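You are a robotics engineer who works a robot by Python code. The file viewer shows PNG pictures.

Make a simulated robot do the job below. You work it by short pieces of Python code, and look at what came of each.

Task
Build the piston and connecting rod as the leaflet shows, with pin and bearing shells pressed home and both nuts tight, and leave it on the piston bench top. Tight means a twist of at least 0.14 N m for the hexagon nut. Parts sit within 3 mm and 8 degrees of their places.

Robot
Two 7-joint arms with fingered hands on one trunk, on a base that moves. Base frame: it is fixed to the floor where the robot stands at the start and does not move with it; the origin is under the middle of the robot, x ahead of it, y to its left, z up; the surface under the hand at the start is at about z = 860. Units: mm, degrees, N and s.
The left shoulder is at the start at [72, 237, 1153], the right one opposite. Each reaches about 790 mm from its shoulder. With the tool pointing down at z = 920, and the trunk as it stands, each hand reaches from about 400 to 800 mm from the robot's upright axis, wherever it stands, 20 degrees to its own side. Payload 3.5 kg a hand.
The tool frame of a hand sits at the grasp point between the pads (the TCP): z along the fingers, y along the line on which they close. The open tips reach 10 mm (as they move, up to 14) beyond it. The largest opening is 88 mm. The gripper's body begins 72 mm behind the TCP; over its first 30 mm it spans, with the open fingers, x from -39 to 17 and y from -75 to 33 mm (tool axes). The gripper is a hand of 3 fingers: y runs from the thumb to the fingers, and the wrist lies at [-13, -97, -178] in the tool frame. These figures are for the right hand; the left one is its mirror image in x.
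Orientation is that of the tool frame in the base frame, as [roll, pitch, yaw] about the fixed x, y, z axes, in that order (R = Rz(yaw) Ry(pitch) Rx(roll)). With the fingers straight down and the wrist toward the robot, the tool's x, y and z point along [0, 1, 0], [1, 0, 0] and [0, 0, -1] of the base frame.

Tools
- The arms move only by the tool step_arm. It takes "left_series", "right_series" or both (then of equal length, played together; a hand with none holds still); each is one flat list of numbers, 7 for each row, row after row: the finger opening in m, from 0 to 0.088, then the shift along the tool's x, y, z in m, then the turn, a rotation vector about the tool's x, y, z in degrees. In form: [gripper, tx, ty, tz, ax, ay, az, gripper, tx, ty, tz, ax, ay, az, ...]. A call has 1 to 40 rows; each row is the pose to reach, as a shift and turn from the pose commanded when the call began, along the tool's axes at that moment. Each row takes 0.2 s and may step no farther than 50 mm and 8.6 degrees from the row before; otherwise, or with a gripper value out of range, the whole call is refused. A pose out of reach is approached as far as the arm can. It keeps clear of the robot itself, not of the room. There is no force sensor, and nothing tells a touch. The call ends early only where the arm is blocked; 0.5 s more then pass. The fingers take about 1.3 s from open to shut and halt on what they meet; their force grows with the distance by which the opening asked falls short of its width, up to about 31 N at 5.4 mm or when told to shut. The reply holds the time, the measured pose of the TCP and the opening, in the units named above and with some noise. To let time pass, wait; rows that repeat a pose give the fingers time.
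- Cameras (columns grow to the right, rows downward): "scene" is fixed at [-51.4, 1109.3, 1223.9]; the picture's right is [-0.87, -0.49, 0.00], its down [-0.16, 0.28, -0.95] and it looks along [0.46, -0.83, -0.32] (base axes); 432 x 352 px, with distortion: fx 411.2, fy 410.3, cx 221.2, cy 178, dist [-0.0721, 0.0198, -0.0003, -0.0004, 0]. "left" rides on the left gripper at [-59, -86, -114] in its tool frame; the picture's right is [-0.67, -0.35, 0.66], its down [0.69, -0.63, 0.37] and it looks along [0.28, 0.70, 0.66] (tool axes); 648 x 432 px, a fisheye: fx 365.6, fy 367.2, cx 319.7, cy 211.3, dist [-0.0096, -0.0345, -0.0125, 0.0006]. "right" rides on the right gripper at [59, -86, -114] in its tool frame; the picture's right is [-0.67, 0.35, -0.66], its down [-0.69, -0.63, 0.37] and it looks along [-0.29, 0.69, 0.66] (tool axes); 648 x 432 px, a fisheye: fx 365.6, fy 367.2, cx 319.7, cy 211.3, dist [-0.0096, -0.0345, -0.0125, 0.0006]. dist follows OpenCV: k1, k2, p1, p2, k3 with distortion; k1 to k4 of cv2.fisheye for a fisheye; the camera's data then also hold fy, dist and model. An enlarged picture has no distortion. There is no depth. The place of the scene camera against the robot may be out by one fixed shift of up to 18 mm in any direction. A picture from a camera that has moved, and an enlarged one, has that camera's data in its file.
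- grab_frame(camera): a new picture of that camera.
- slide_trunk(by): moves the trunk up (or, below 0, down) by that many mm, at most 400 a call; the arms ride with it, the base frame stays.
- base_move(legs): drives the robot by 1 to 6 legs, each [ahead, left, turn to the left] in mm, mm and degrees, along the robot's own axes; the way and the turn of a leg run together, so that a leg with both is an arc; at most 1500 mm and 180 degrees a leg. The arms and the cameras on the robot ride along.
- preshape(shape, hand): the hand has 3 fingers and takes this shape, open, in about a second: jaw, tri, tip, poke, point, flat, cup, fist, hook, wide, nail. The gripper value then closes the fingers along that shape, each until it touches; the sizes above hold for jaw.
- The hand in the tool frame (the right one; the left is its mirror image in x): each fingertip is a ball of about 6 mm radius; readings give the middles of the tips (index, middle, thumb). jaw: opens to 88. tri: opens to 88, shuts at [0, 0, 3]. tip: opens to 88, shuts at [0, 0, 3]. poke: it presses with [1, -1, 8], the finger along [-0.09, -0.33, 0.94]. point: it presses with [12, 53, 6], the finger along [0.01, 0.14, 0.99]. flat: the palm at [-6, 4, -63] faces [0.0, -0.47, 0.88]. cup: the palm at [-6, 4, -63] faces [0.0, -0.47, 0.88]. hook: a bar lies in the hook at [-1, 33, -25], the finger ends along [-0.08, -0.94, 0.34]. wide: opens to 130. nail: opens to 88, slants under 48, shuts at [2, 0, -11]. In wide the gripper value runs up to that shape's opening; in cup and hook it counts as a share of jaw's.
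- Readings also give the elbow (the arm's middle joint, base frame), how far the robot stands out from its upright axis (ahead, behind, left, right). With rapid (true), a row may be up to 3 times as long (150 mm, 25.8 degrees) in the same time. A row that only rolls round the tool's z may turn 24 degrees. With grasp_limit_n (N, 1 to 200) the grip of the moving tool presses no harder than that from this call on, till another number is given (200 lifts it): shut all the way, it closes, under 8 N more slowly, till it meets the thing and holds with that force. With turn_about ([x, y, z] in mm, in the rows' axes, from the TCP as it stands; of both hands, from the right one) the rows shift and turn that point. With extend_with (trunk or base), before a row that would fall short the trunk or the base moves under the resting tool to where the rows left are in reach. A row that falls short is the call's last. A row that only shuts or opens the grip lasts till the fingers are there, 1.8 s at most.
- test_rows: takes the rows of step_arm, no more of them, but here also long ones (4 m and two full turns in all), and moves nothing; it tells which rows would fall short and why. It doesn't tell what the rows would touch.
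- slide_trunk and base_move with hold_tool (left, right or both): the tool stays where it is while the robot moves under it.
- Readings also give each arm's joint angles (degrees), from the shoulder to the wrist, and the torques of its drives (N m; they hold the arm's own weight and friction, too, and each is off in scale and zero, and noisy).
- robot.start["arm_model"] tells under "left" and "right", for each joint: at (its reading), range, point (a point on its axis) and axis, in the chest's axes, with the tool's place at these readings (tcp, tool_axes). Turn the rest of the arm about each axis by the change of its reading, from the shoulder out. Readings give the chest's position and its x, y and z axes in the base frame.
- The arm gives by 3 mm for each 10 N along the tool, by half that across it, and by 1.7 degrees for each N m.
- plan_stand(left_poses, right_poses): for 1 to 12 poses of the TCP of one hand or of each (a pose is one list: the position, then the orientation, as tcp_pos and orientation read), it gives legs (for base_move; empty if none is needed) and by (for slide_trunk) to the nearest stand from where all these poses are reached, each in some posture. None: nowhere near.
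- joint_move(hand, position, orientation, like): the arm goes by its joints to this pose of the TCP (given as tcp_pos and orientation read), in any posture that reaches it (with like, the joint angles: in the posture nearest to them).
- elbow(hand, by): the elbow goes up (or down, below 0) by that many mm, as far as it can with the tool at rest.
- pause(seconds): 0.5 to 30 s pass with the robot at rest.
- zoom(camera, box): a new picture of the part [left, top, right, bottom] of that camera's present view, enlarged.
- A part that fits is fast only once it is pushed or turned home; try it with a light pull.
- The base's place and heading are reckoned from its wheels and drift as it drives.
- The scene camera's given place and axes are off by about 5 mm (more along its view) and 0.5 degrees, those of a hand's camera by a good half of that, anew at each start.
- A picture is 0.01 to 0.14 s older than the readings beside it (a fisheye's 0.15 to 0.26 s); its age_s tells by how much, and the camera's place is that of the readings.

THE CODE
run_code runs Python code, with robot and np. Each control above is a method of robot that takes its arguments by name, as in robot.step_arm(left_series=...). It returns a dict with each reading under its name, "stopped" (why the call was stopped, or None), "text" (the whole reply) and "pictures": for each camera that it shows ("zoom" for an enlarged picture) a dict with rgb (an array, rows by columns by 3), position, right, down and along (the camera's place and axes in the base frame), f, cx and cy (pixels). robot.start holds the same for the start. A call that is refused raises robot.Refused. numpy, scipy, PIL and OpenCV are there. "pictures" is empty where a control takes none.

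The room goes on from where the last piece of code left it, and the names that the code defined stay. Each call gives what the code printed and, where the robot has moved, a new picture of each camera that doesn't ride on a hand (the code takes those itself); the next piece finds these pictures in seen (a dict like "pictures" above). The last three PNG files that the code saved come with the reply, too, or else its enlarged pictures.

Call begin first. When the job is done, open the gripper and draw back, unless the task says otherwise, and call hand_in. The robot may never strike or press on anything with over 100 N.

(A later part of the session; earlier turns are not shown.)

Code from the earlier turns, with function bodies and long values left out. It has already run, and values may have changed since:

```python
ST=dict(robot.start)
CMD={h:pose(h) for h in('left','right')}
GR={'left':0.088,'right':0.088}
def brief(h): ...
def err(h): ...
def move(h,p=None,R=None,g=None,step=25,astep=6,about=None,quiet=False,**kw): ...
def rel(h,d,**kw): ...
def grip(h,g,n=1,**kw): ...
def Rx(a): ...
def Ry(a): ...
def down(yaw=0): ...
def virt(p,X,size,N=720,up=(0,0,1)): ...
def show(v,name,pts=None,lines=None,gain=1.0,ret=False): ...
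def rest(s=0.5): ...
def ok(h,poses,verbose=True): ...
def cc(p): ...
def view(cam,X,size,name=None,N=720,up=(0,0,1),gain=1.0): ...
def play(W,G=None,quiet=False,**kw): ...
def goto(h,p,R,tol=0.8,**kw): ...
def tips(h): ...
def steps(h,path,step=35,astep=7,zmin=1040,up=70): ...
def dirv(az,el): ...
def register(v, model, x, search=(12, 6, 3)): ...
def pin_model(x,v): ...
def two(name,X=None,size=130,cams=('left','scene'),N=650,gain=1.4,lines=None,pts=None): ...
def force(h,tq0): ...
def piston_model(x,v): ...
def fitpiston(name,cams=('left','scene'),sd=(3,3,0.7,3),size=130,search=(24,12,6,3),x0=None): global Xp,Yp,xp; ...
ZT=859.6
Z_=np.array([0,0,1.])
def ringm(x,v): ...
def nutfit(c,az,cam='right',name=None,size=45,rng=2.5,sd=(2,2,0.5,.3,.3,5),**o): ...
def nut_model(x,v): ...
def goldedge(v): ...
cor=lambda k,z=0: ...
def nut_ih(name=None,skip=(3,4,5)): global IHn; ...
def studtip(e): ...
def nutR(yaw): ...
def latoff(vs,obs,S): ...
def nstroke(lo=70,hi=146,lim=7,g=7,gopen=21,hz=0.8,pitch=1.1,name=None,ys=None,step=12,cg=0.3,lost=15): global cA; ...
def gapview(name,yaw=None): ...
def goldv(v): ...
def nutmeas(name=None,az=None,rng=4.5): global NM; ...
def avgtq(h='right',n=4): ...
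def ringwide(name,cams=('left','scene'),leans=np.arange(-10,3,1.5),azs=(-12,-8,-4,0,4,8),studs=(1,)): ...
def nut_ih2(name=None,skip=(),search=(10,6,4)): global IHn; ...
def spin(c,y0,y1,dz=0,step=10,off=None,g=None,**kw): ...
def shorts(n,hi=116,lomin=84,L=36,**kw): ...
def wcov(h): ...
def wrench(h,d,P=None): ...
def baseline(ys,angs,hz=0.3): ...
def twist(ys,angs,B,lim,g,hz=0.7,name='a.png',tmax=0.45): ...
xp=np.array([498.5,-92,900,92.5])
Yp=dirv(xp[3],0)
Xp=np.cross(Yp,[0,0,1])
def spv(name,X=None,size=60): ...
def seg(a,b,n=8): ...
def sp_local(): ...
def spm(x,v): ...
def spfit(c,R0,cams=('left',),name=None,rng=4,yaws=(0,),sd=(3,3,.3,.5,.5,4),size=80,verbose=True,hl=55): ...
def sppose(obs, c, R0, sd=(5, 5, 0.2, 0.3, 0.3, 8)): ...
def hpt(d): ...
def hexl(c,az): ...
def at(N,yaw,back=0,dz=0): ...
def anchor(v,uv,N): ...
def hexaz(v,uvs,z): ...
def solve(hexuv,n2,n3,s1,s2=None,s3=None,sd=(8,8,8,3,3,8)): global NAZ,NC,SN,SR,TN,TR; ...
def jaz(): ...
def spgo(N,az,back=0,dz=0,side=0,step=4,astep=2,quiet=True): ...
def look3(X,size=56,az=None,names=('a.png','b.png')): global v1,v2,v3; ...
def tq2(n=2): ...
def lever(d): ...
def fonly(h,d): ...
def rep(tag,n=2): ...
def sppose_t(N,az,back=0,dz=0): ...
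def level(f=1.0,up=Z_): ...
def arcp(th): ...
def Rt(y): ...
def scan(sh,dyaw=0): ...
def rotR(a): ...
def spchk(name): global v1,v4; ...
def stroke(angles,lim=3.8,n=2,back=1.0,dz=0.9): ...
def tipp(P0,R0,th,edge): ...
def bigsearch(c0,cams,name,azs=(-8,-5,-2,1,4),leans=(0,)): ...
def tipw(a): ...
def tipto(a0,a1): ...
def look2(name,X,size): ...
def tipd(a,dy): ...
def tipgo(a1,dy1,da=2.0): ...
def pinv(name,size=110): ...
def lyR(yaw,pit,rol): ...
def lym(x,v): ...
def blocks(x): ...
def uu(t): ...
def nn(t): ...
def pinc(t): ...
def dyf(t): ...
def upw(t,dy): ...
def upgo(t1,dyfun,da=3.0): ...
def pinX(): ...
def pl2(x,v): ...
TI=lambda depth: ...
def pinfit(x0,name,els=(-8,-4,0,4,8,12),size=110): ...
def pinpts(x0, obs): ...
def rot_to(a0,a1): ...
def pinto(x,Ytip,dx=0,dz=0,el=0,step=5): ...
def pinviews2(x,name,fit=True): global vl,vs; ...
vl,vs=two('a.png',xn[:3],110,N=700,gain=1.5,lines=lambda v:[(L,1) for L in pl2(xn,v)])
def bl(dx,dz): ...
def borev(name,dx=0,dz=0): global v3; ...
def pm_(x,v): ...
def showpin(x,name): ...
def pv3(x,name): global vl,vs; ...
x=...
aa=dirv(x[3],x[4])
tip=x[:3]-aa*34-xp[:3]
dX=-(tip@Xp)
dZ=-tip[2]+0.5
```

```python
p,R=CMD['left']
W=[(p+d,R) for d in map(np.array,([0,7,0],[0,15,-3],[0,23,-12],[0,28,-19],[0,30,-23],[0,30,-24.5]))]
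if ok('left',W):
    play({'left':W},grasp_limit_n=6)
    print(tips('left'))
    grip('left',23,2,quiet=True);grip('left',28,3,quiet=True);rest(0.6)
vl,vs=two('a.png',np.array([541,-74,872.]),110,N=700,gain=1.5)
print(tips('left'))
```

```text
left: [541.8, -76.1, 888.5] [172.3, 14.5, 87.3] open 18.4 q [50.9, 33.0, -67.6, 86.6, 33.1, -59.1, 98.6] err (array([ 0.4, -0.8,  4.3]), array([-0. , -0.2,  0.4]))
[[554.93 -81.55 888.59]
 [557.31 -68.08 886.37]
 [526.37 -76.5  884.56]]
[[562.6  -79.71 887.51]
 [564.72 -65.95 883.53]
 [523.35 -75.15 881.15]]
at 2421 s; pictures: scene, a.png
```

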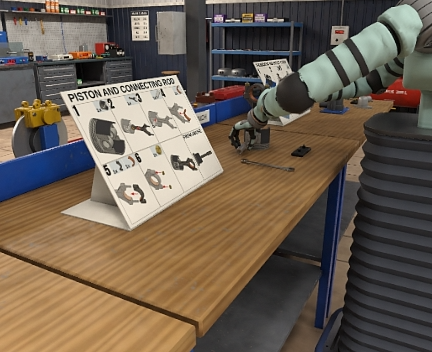

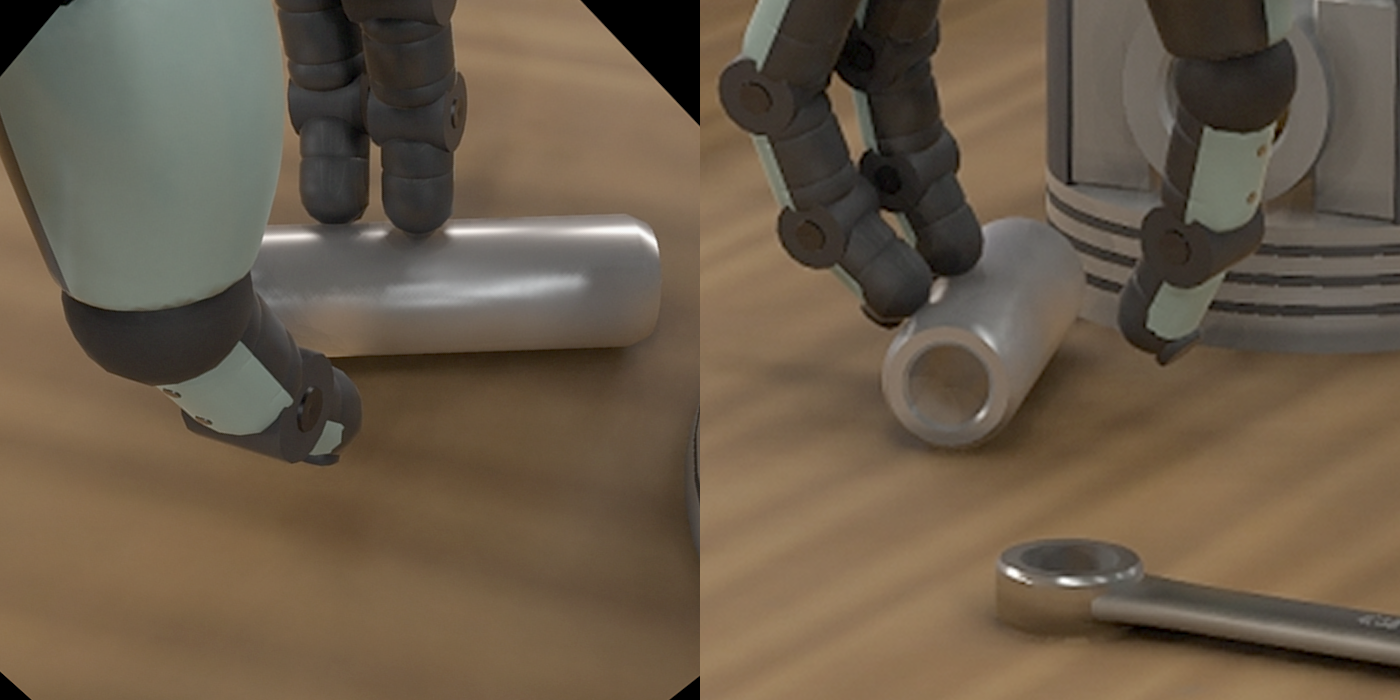

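```python
rel('left',[0,2,10],step=5,quiet=True)
move('left',[545,-70,925],down(0)@Ry(-8)@Rx(-3),g=36,step=15);rest(0.5)
vl,vs=two('a.png',np.array([552,-88,872.]),110,N=700,gain=1.5)
cB,RBg,_=bigsearch(np.array([538,-158,1048.]),('right','scene'),'b.png',azs=(-4,-1,2))
print(cB,RBg,tips('right'))
```

```text
left: [543.7, -70.0, 923.5] [176.8, 7.9, 90.1] open 34.9 q [57.4, 33.4, -67.7, 89.0, 47.3, -73.8, 98.9] err (array([-1.3,  0. , -1.5]), array([ 0.1, -0.2,  0.1]))
1.664749358828639 [ 541. -164. 1048.] 2
('right', 'scene') big [ 540.95 -164.13 1047.51] rot [-0.38 -0.68  0.58] score 1.74
[ 540.95 -164.13 1047.51] [[ 0.01  1.   -0.03]
 [ 0.01  0.03  1.  ]
 [ 1.   -0.01 -0.01]] [[ 585.54 -163.02 1048.29]
 [ 584.75 -161.87 1033.88]
 [ 493.34 -159.31 1042.87]]
at 2423 s; pictures: scene, a.png, b.png
```

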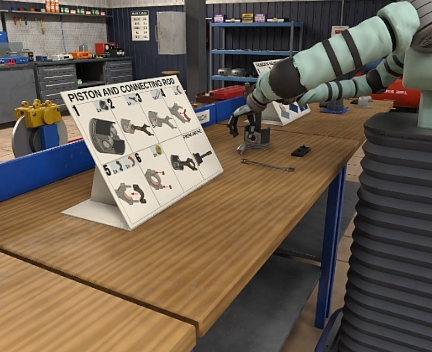

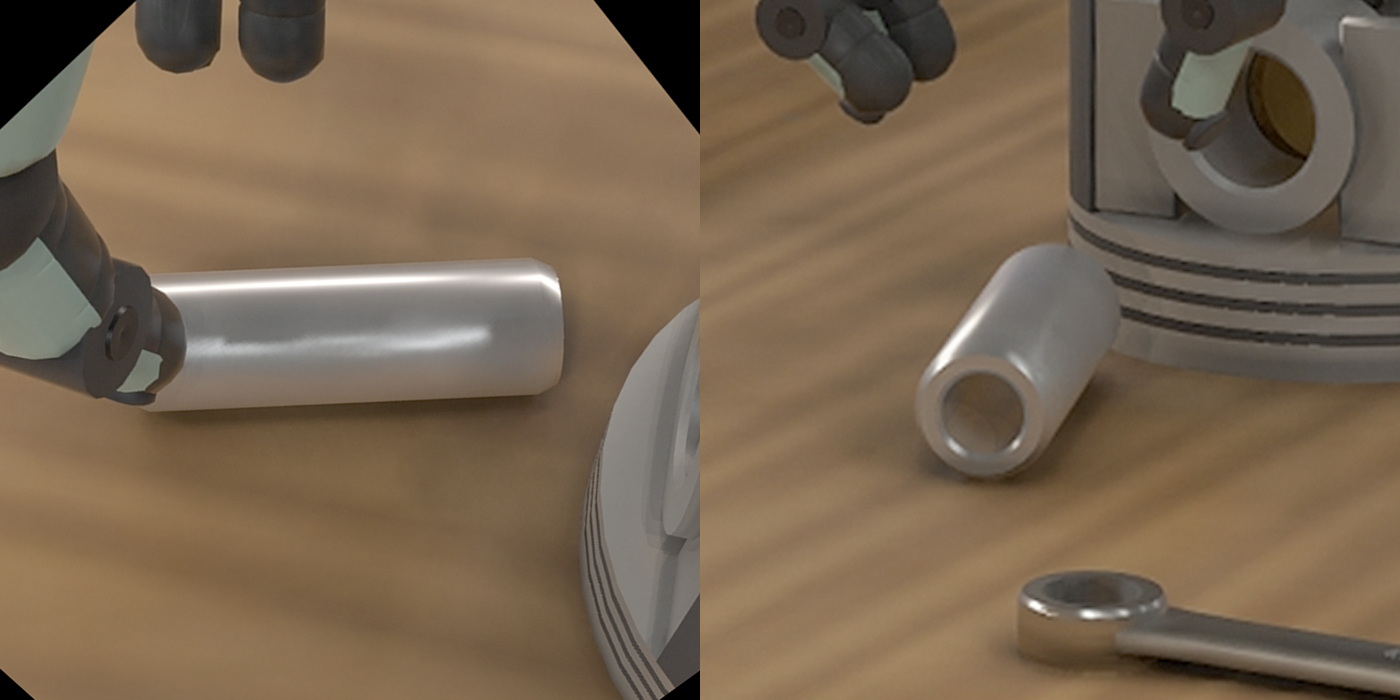

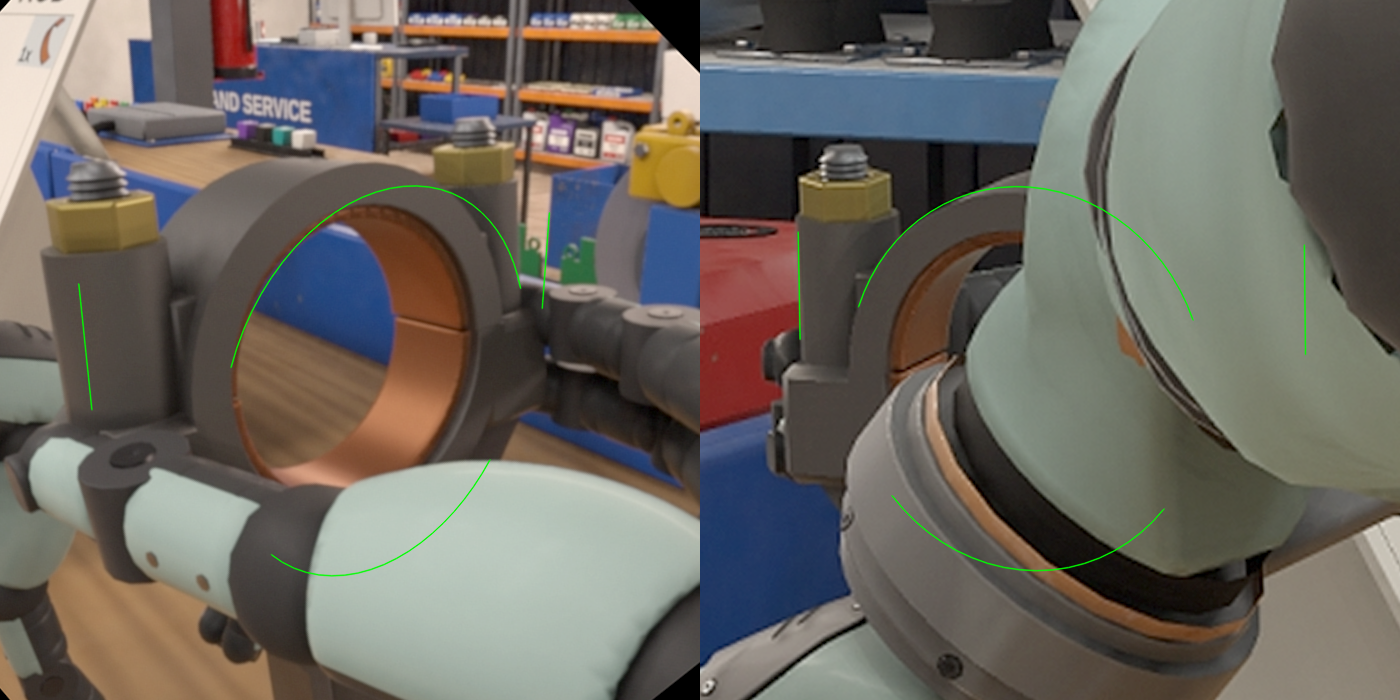

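```python
xn=pinpts(np.r_[554,-88,870.6,102,0],[(vl,556,326,'F'),(vl,160,274,'S'),(vl,530,259,'S'),(vl,170,410,'S'),(vl,530,395,'S'),(vs,282,415,'R'),(vs,232,365,'S'),(vs,310,258,'S'),(vs,345,440,'S'),(vs,412,340,'S')])
W=[([450,10,1060],down(-50))]
if ok('left',W): steps('left',W,step=30,astep=7,zmin=0)
cB,RBg,_=bigsearch(np.array([538,-156,1048.]),('left','right','scene'),None,azs=(-2,1,4))
print(cB,RBg,tips('right'))
vs_=fitpiston('a.png',('left','scene'));print(xp)
two('b.png',np.array([538,-165,975.]),250,cams=('left','scene'),N=700,gain=1.6)
```

```text
[556.39 -86.3  869.7  107.19   0.85] [ 0.3  0.1  0.2 -0.6 -0.4  0.3  0.3 -0.1 -0.  -0.1 -0.1  0.  -1.  -0.9]
left: [448.7, 10.8, 1059.2] [179.7, -0.1, 40.0] open 35.0 q [68.1, 67.7, -67.8, 116.8, 90.0, -56.3, 32.8] (array([-1.3,  0.8, -0.8]), array([-0.2, -0.3, -0. ])) [239.0, 335.9, 1271.6]
1.6845871725311874 [ 539.5 -162.  1048. ] -2
('left', 'right', 'scene') big [ 539.19 -161.75 1047.92] rot [-0.75 -1.57 -1.21] score 1.82
[ 539.19 -161.75 1047.92] [[-0.02  1.    0.05]
 [ 0.03 -0.05  1.  ]
 [ 1.    0.02 -0.03]] [[ 585.53 -162.62 1048.49]
 [ 584.77 -161.47 1034.08]
 [ 493.34 -158.91 1042.87]]
fit [ 541.91 -176.01  899.38   88.29] inl 0.65
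[ 541.91 -176.01  899.38   88.29]
at 2425 s; pictures: scene, a.png, b.png
```

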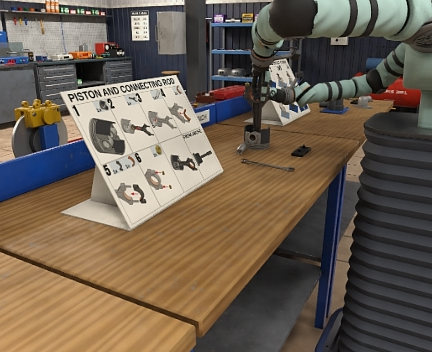

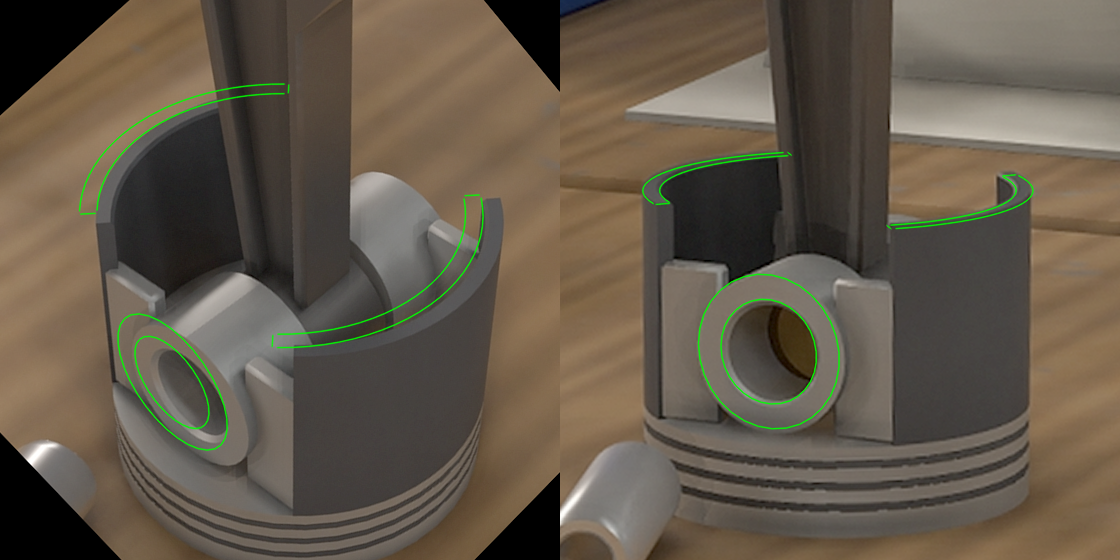

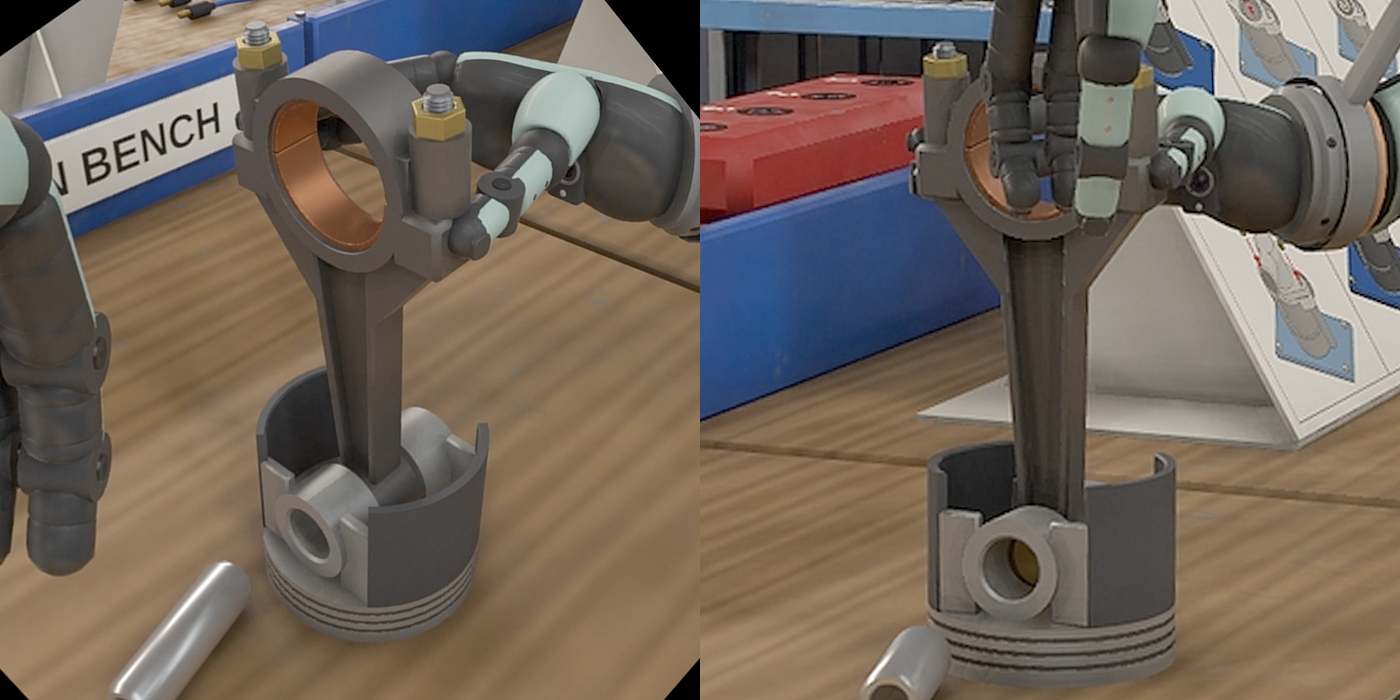

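```python
rest(0.6)
vs_=fitpiston('a.png',('left','scene'));print(xp)
cB,RBg,_=bigsearch(np.array([538,-158,1048.]),('left','right'),'b.png',azs=(-2,1,4))
print(cB,RBg,tips('right'),CMD['right'])
```

```text
fit [ 541.14 -174.1   899.47   90.37] inl 0.68
[ 541.14 -174.1   899.47   90.37]
1.7564912603681093 [ 539.5 -159.5 1048. ] 1
('left', 'right') big [ 539.08 -159.2  1050.06] rot [-0.06 -2.98  0.51] score 2.34
[ 539.08 -159.2  1050.06] [[ 0.01  1.   -0.02]
 [ 0.05  0.02  1.  ]
 [ 1.   -0.01 -0.05]] [[ 585.53 -162.72 1048.49]
 [ 584.77 -161.57 1034.08]
 [ 493.34 -159.01 1042.87]] (array([ 538.46, -160.97, 1043.1 ]), array([[ 0.  ,  1.  ,  0.04],
       [ 0.  , -0.04,  1.  ],
       [ 1.  ,  0.  ,  0.  ]]))
at 2426 s; pictures: scene, a.png, b.png
```

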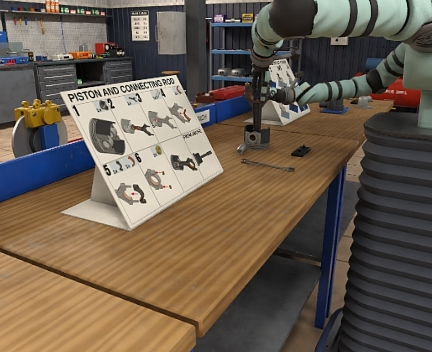

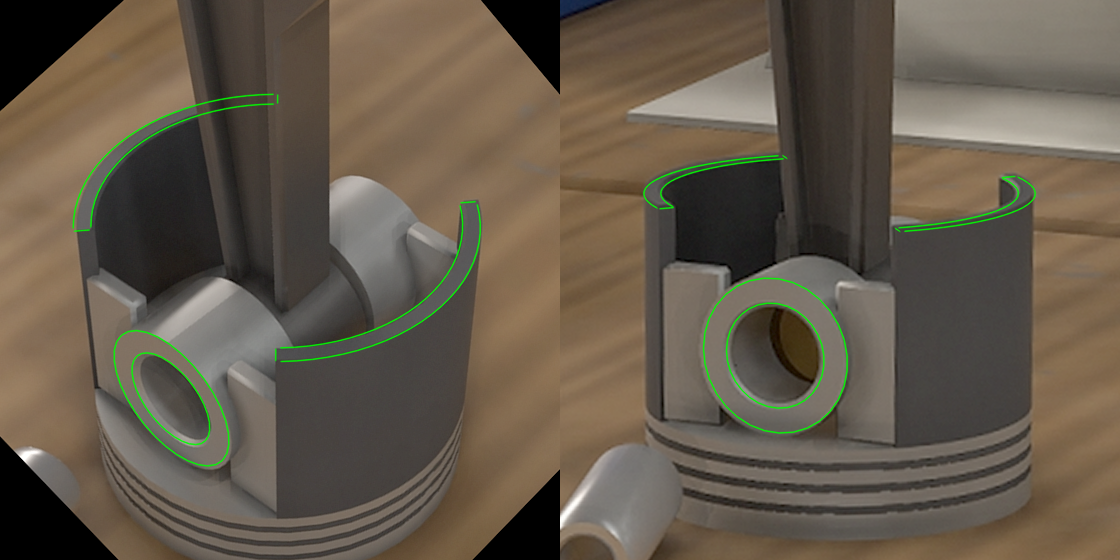

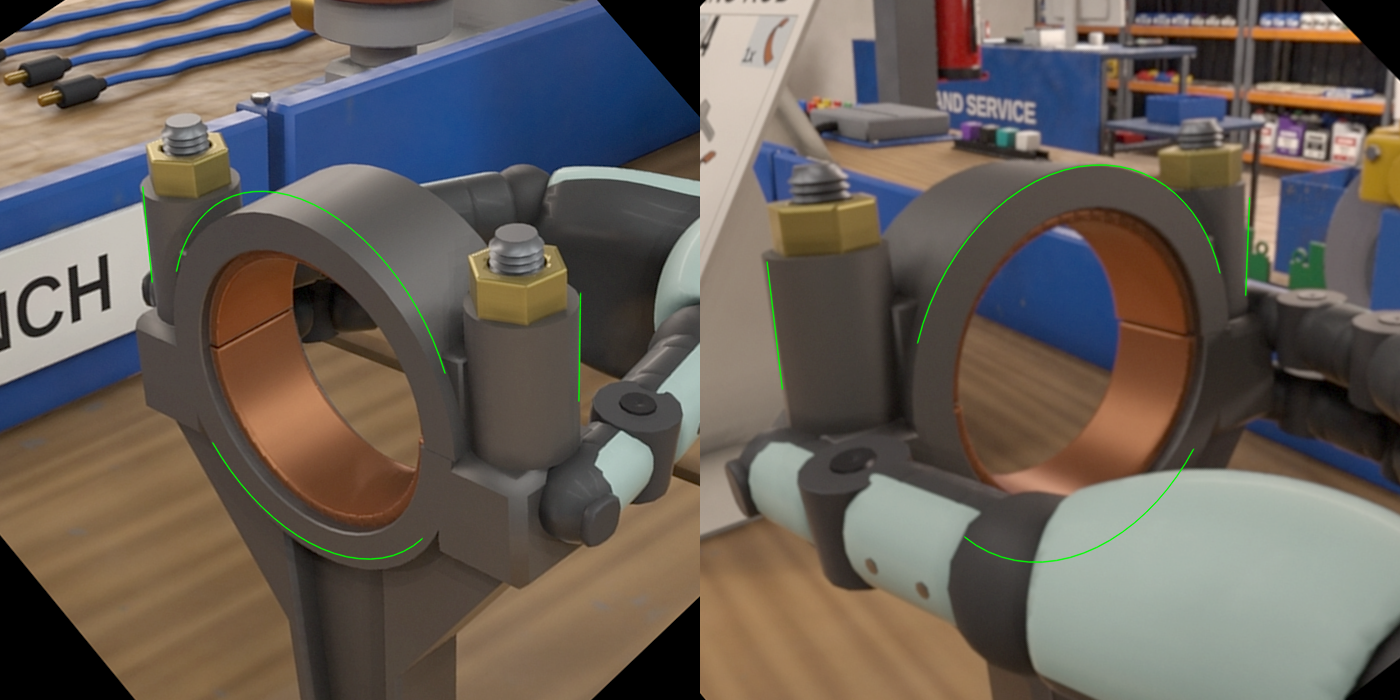

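```python
p,R=CMD['right'];Q=Rx(5.3);c0=xp[:3].copy()
P=(c0+Q@(p-c0),Q@R)
if ok('right',[P]): move('right',*P,step=4,astep=1.5)
rest(0.6)
vs_=fitpiston('b.png',('left','scene'));print(xp)
c=xp[:3].copy();borev('a.png')
cB,RBg,_=bigsearch(np.array([539,-173,1048.]),('left','right','scene'),'c.png',azs=(-2,1,4))
print(cB,RBg,tips('right'))
```

```text
right: [539.2, -175.4, 1043.6] [1.8, -85.1, -93.9] open 78.3 q [33.8, 36.6, -45.3, 84.1, -3.1, 17.2, 135.2] err (array([ 0.7, -1.1, -0.1]), array([-0.4, -0.4,  0.2]))
fit [ 540.67 -173.65  900.26   90.65] inl 0.65
[ 540.67 -173.65  900.26   90.65]
1.7286491349351454 [ 539.  -174.5 1048. ] 1
('left', 'right', 'scene') big [ 538.16 -172.11 1049.82] rot [ 0.02  1.45 -0.43] score 2.55
[ 538.16 -172.11 1049.82] [[-0.01  1.   -0.02]
 [-0.03  0.02  1.  ]
 [ 1.    0.01  0.03]] [[ 584.05 -175.2  1047.25]
 [ 582.46 -171.77 1033.5 ]
 [ 491.83 -171.09 1042.71]]
at 2427 s; pictures: scene, b.png, a.png
```

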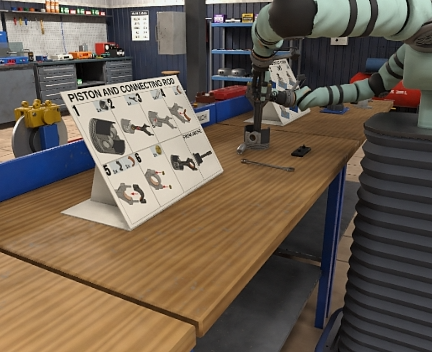

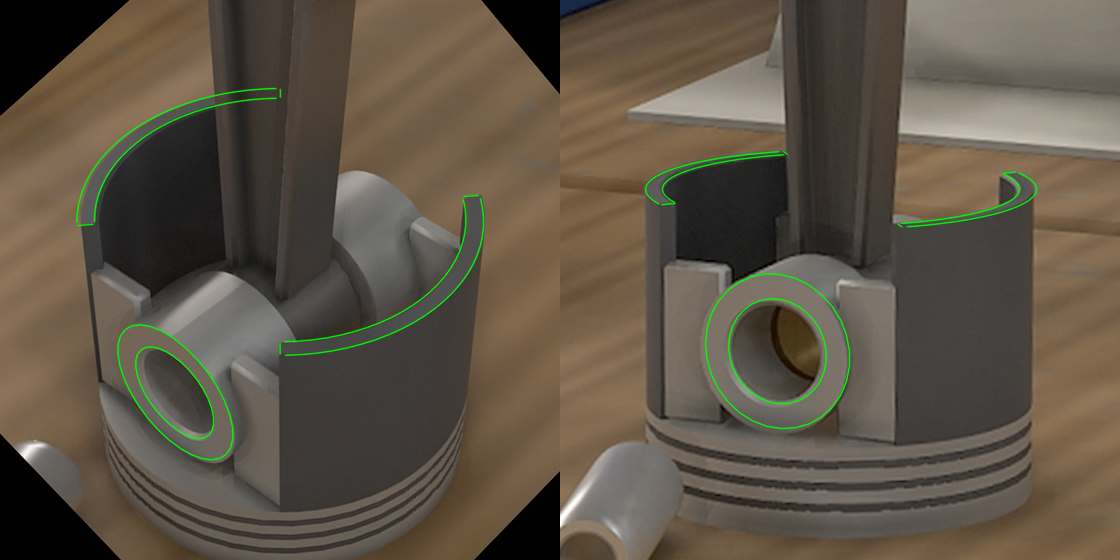

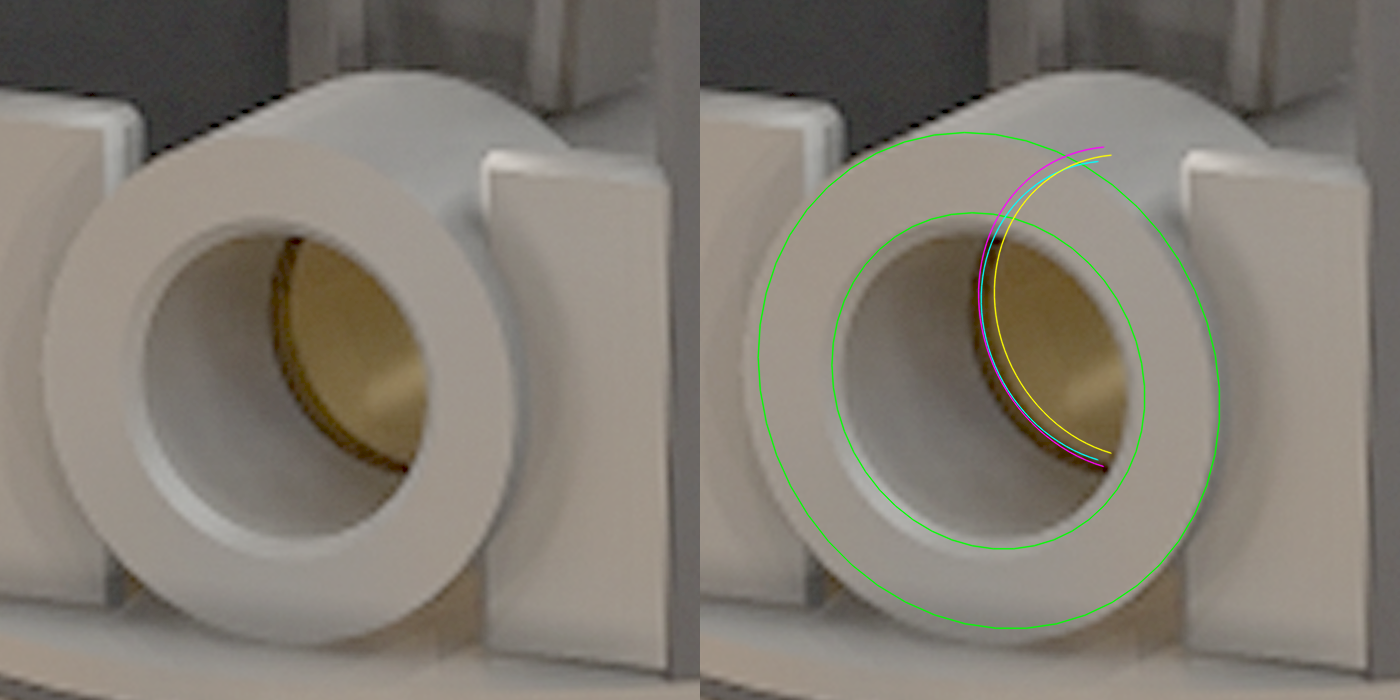

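```python
xp=np.array([541.2,-173.9,899.8,90.5]);Yp=dirv(xp[3],0);Xp=np.cross(Yp,Z_)
xn[2]=ZT+11;xn[4]=0
RG=down(9)@Ry(-6)@Rx(-3)
OFF=np.array([2.5,-0.7,1.6])
T=xn[:3]-RG@OFF;print(T)
W=[([510,-40,980],down(-10)@Ry(-6)),(T+[0,4,40],RG),(T+[0,0,12],RG),(T,RG)]
GR['left']=0.038
if ok('left',W):
    steps('left',W[:2],step=25,astep=7,zmin=0)
    goto('left',*W[2],step=12);rest(0.6)
print(tips('left'))
vl,vs=two('a.png',xn[:3],110,N=700,gain=1.5,lines=lambda v:[(L,1) for L in pl2(xn,v)],pts=tips('left'))
```

```text
[557.36 -88.49 872.49]
left: [508.5, -38.9, 980.5] [179.9, 5.8, 80.3] open 38.2 q [63.7, 46.6, -70.5, 103.6, 61.2, -73.2, 91.2] (array([-1.5,  1.1,  0.5]), array([ 0.2, -0.1,  0.3])) [288.1, 262.2, 1199.6]
left: [556.5, -84.1, 913.1] [177.1, 6.1, 99.2] open 38.2 q [61.9, 27.1, -72.6, 81.0, 48.5, -79.9, 111.0] (array([-0.9,  0.4,  0.6]), array([-0.1,  0.1,  0.2])) [302.8, 170.8, 1148.4]
left: [555.7, -88.5, 885.7] [177.0, 6.0, 99.2] open 38.2 q [60.1, 24.4, -73.7, 76.3, 44.7, -76.0, 110.3] err (array([-1.7, -0. ,  1.2]), array([0. , 0. , 0.2])) elbow [298.2, 162.7, 1132.6]
[[581.81 -89.2  884.15]
 [579.5  -74.53 882.89]
 [531.24 -93.63 882.99]]
at 2432 s; pictures: scene, a.png
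```

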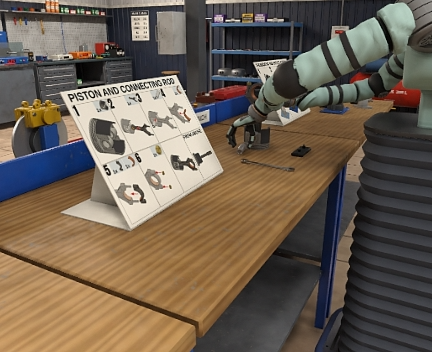

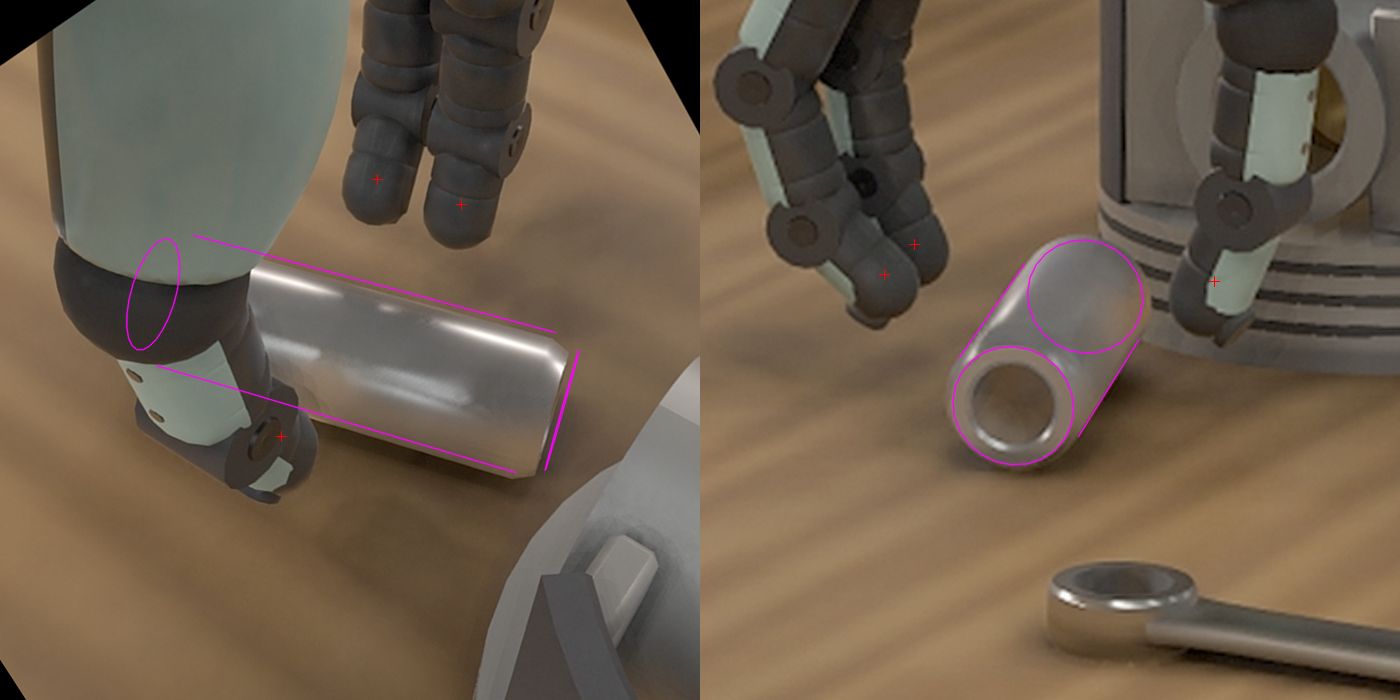

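```python
T=T+[0,1.3,0]
tql=np.array(ST['left_joint torques'])
move('left',T+[0,0,3],RG,step=5,quiet=True);move('left',T,RG,step=1.5,quiet=True);print(force('left',tql),tips('left'))
grip('left',26,2,quiet=True);grip('left',17,3,quiet=True,grasp_limit_n=5);rest(0.6)
print(ST['left_opening'],ST['left_fingertips'],tips('left'))
vl,vs=two('a.png',xn[:3],90,N=700,gain=1.5,pts=tips('left'))
```

```text
[ 0.61 -0.89 -1.17] [[583.71 -88.05 871.6 ]
 [581.42 -73.37 870.35]
 [533.12 -92.38 870.54]]
19.3 [[-4.2, 16.6, 4.2], [9.3, 15.0, 3.2], [0.9, -17.0, 2.2]] [[573.3  -88.99 870.72]
 [569.51 -75.91 870.17]
 [539.26 -89.34 870.46]]
at 2437 s; pictures: scene, a.png
```

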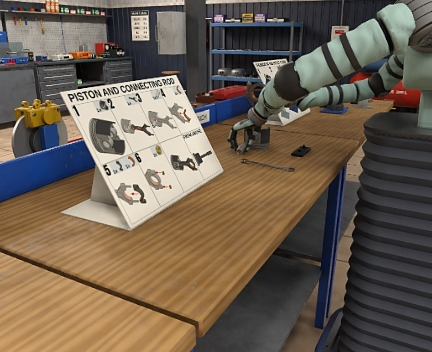

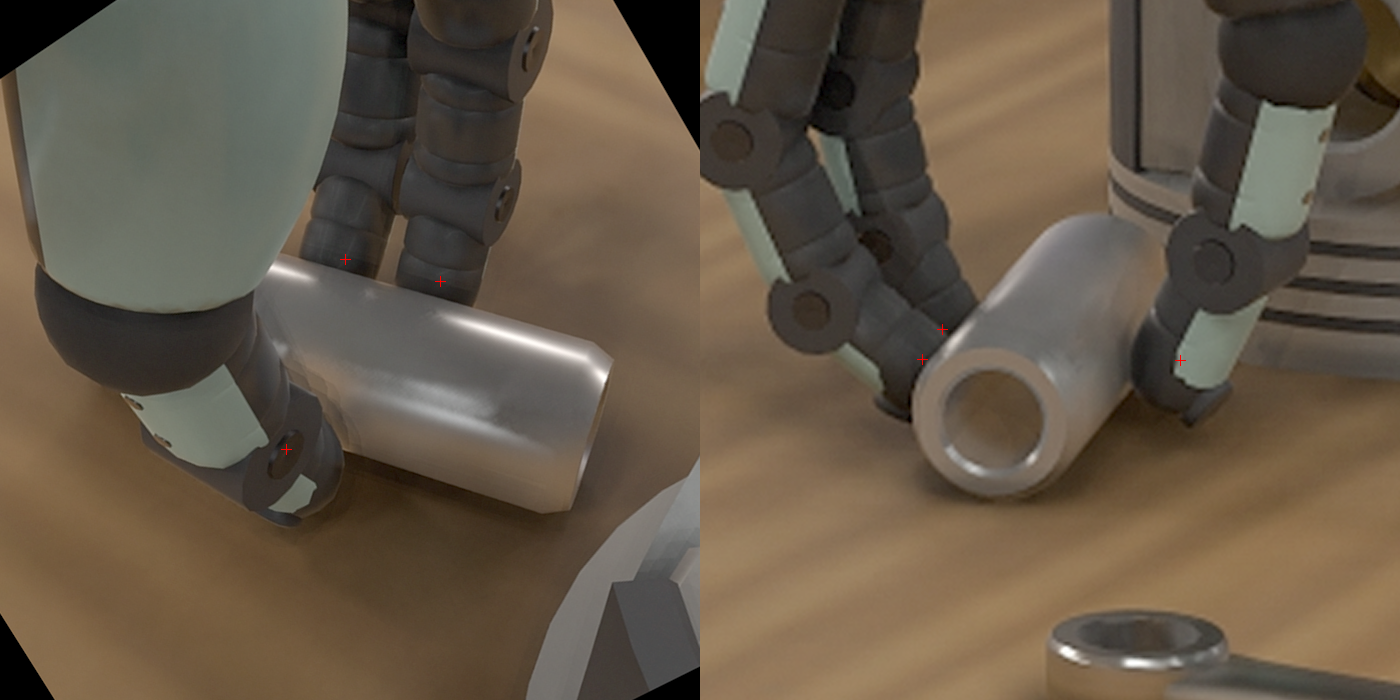

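```python
x=np.r_[555.3,-85.0,870.6,104,0]
rel('left',[0,3,9],step=3,quiet=True);x[:3]+=[0,3,9]
rel('left',[-4,2,16],step=9,quiet=True);x[:3]+=[-4,2,16]
x=pinto(x,44,step=7);rest(0.6)
pv3(x,'a.png');print(ST['left_opening'],ST['left_fingertips'])
```

```text
left: [540.7, -97.5, 903.0] [177.1, 5.6, 85.7] open 19.3 q [61.6, 29.3, -75.4, 83.6, 46.3, -68.8, 98.6] err (array([-1.3,  1. ,  1.3]), array([0.4, 0.1, 0.2]))
reg left [-1.4  -0.54]
tip X,Y,Z [ 0. 44.  0.] az 0.0 el 0.0 in tool [ 1.95 -0.75  2.79] [ 0.99 -0.08 -0.1 ]
19.3 [[-4.6, 14.8, 3.2], [10.1, 15.0, 4.2], [-0.2, -18.5, 2.8]]
at 2441 s; pictures: scene, a.png
```

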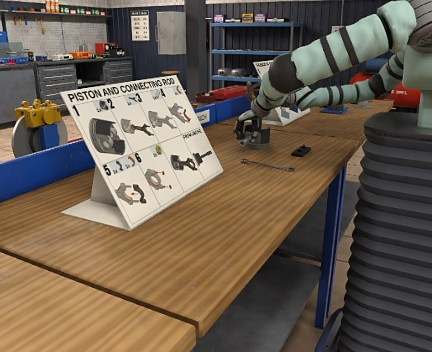

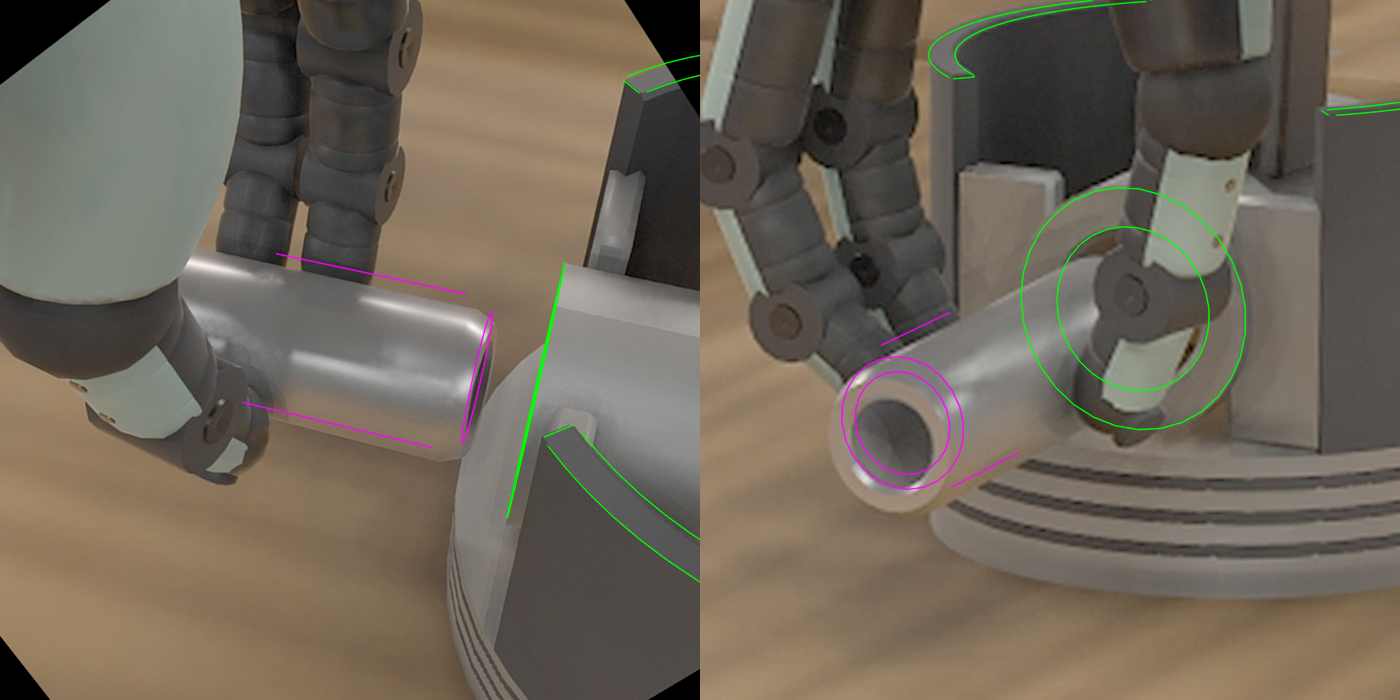

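```python
x=pinpts(x,[(vl,478,389,'F'),(vl,197,251,'S'),(vl,462,306,'S'),(vl,272,423,'S'),(vl,438,461,'S'),(vs,192,443,'R'),(vs,172,365,'S'),(vs,380,261,'S'),(vs,236,504,'S'),(vs,372,427,'S')])
showpin(x,'a.png')
vz=virt(cc(vs['raw']),x[:3]-Yp*5,70,1000,(0,0,1));vz['ends']=(1,);vz['span']=(-30,30);vz['faces']=(35.7,)
show(vz,'b.png',lines=[(L,1) for L in pin_model(x,vz)]+[(L,0) for L in piston_model(xp,vz)],gain=2.0)
```

```text
[539.92 -96.47 898.52  86.81  -2.95] [-0.2  0.2 -0.2 -0.9 -0.1  0.6 -0.3 -0.2 -0.2  0.2 -0.2 -0.5 -0.6 -1. ]
tip X,Y,Z [-2.79 43.55  0.46] az -3.7 el -2.9 in tool [ 1.46 -1.38  4.09] [ 1.   -0.02 -0.05]
at 2441 s; pictures: a.png, b.png
```

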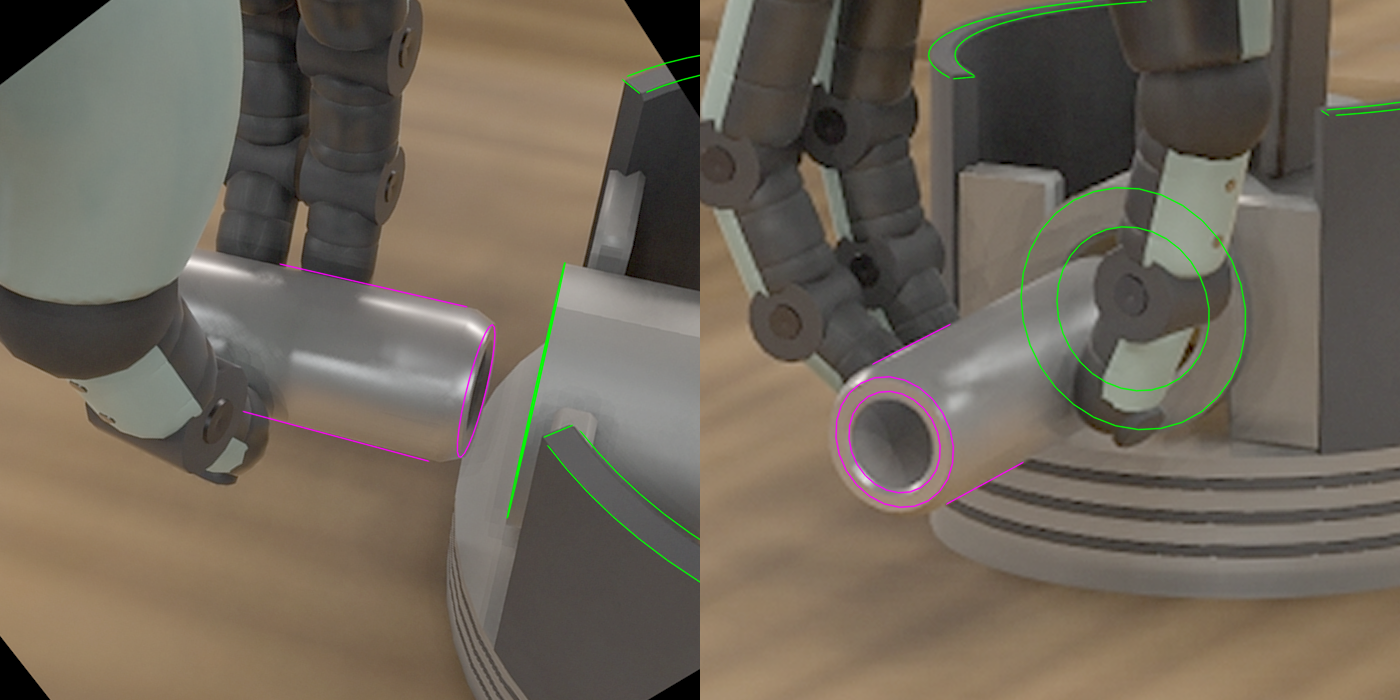

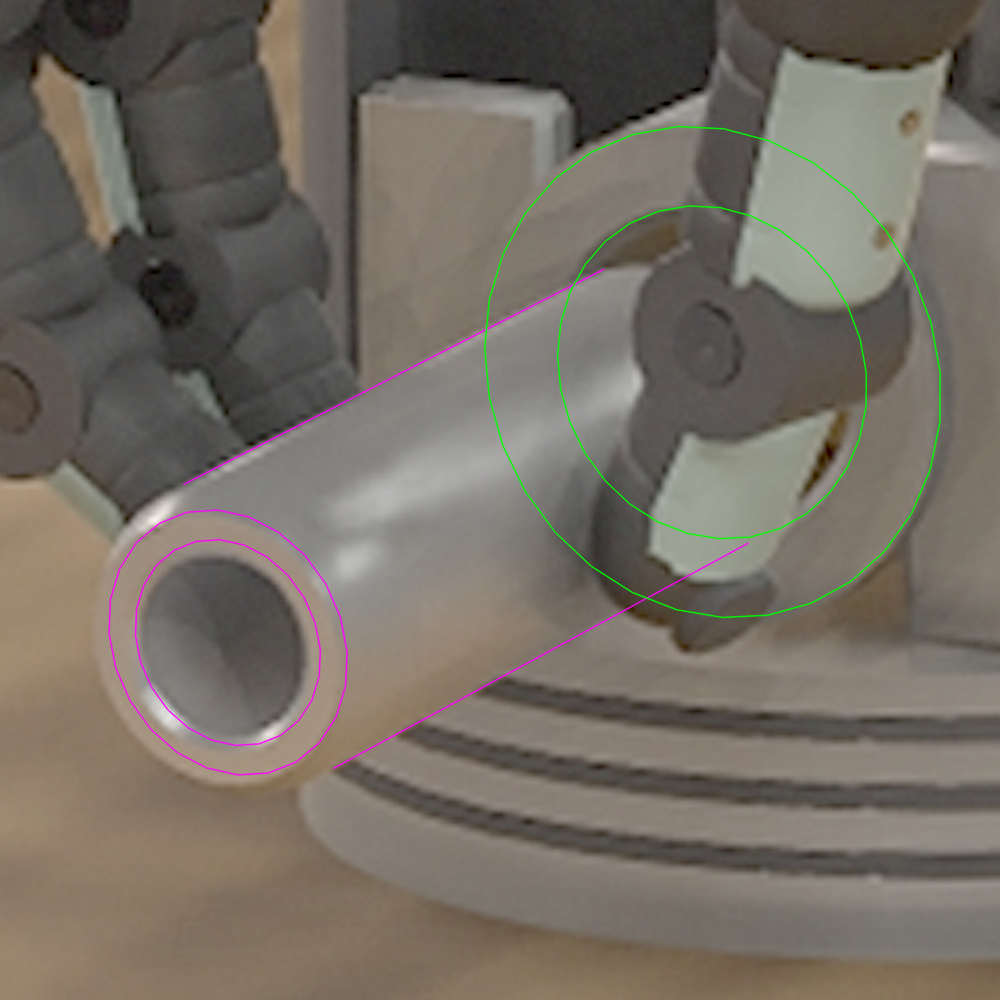

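```python
x=pinto(x,38,dz=0.2,step=2.5);rest(0.6)
pv3(x,'a.png');print(ST['left_opening'],ST['left_fingertips'])
def scz(x,name):
    vz=virt(cc(vs['raw']),x[:3]-Yp*5,70,1000,(0,0,1));vz['ends']=(1,);vz['span']=(-30,30);vz['faces']=(35.7,)
    show(vz,name,lines=[(L,1) for L in pin_model(x,vz)]+[(L,0) for L in piston_model(xp,vz)],gain=2.0);return vz
vz=scz(x,'b.png')
```

```text
left: [543.3, -103.9, 904.6] [177.1, 3.0, 89.2] open 19.3 q [62.4, 26.1, -75.2, 81.7, 47.5, -75.7, 102.7] err (array([0.5, 0.1, 1.5]), array([ 0.1, -0.1,  0. ]))
reg left [-0.41 -1.04]
tip X,Y,Z [ 0.  38.   0.2] az 0.0 el 0.0 in tool [ 2.2  -3.08  4.34] [ 1.   -0.02 -0.05]
19.3 [[-4.6, 14.8, 3.2], [10.1, 15.0, 4.2], [-0.2, -18.5, 2.8]]
at 2443 s; pictures: scene, a.png, b.png
```

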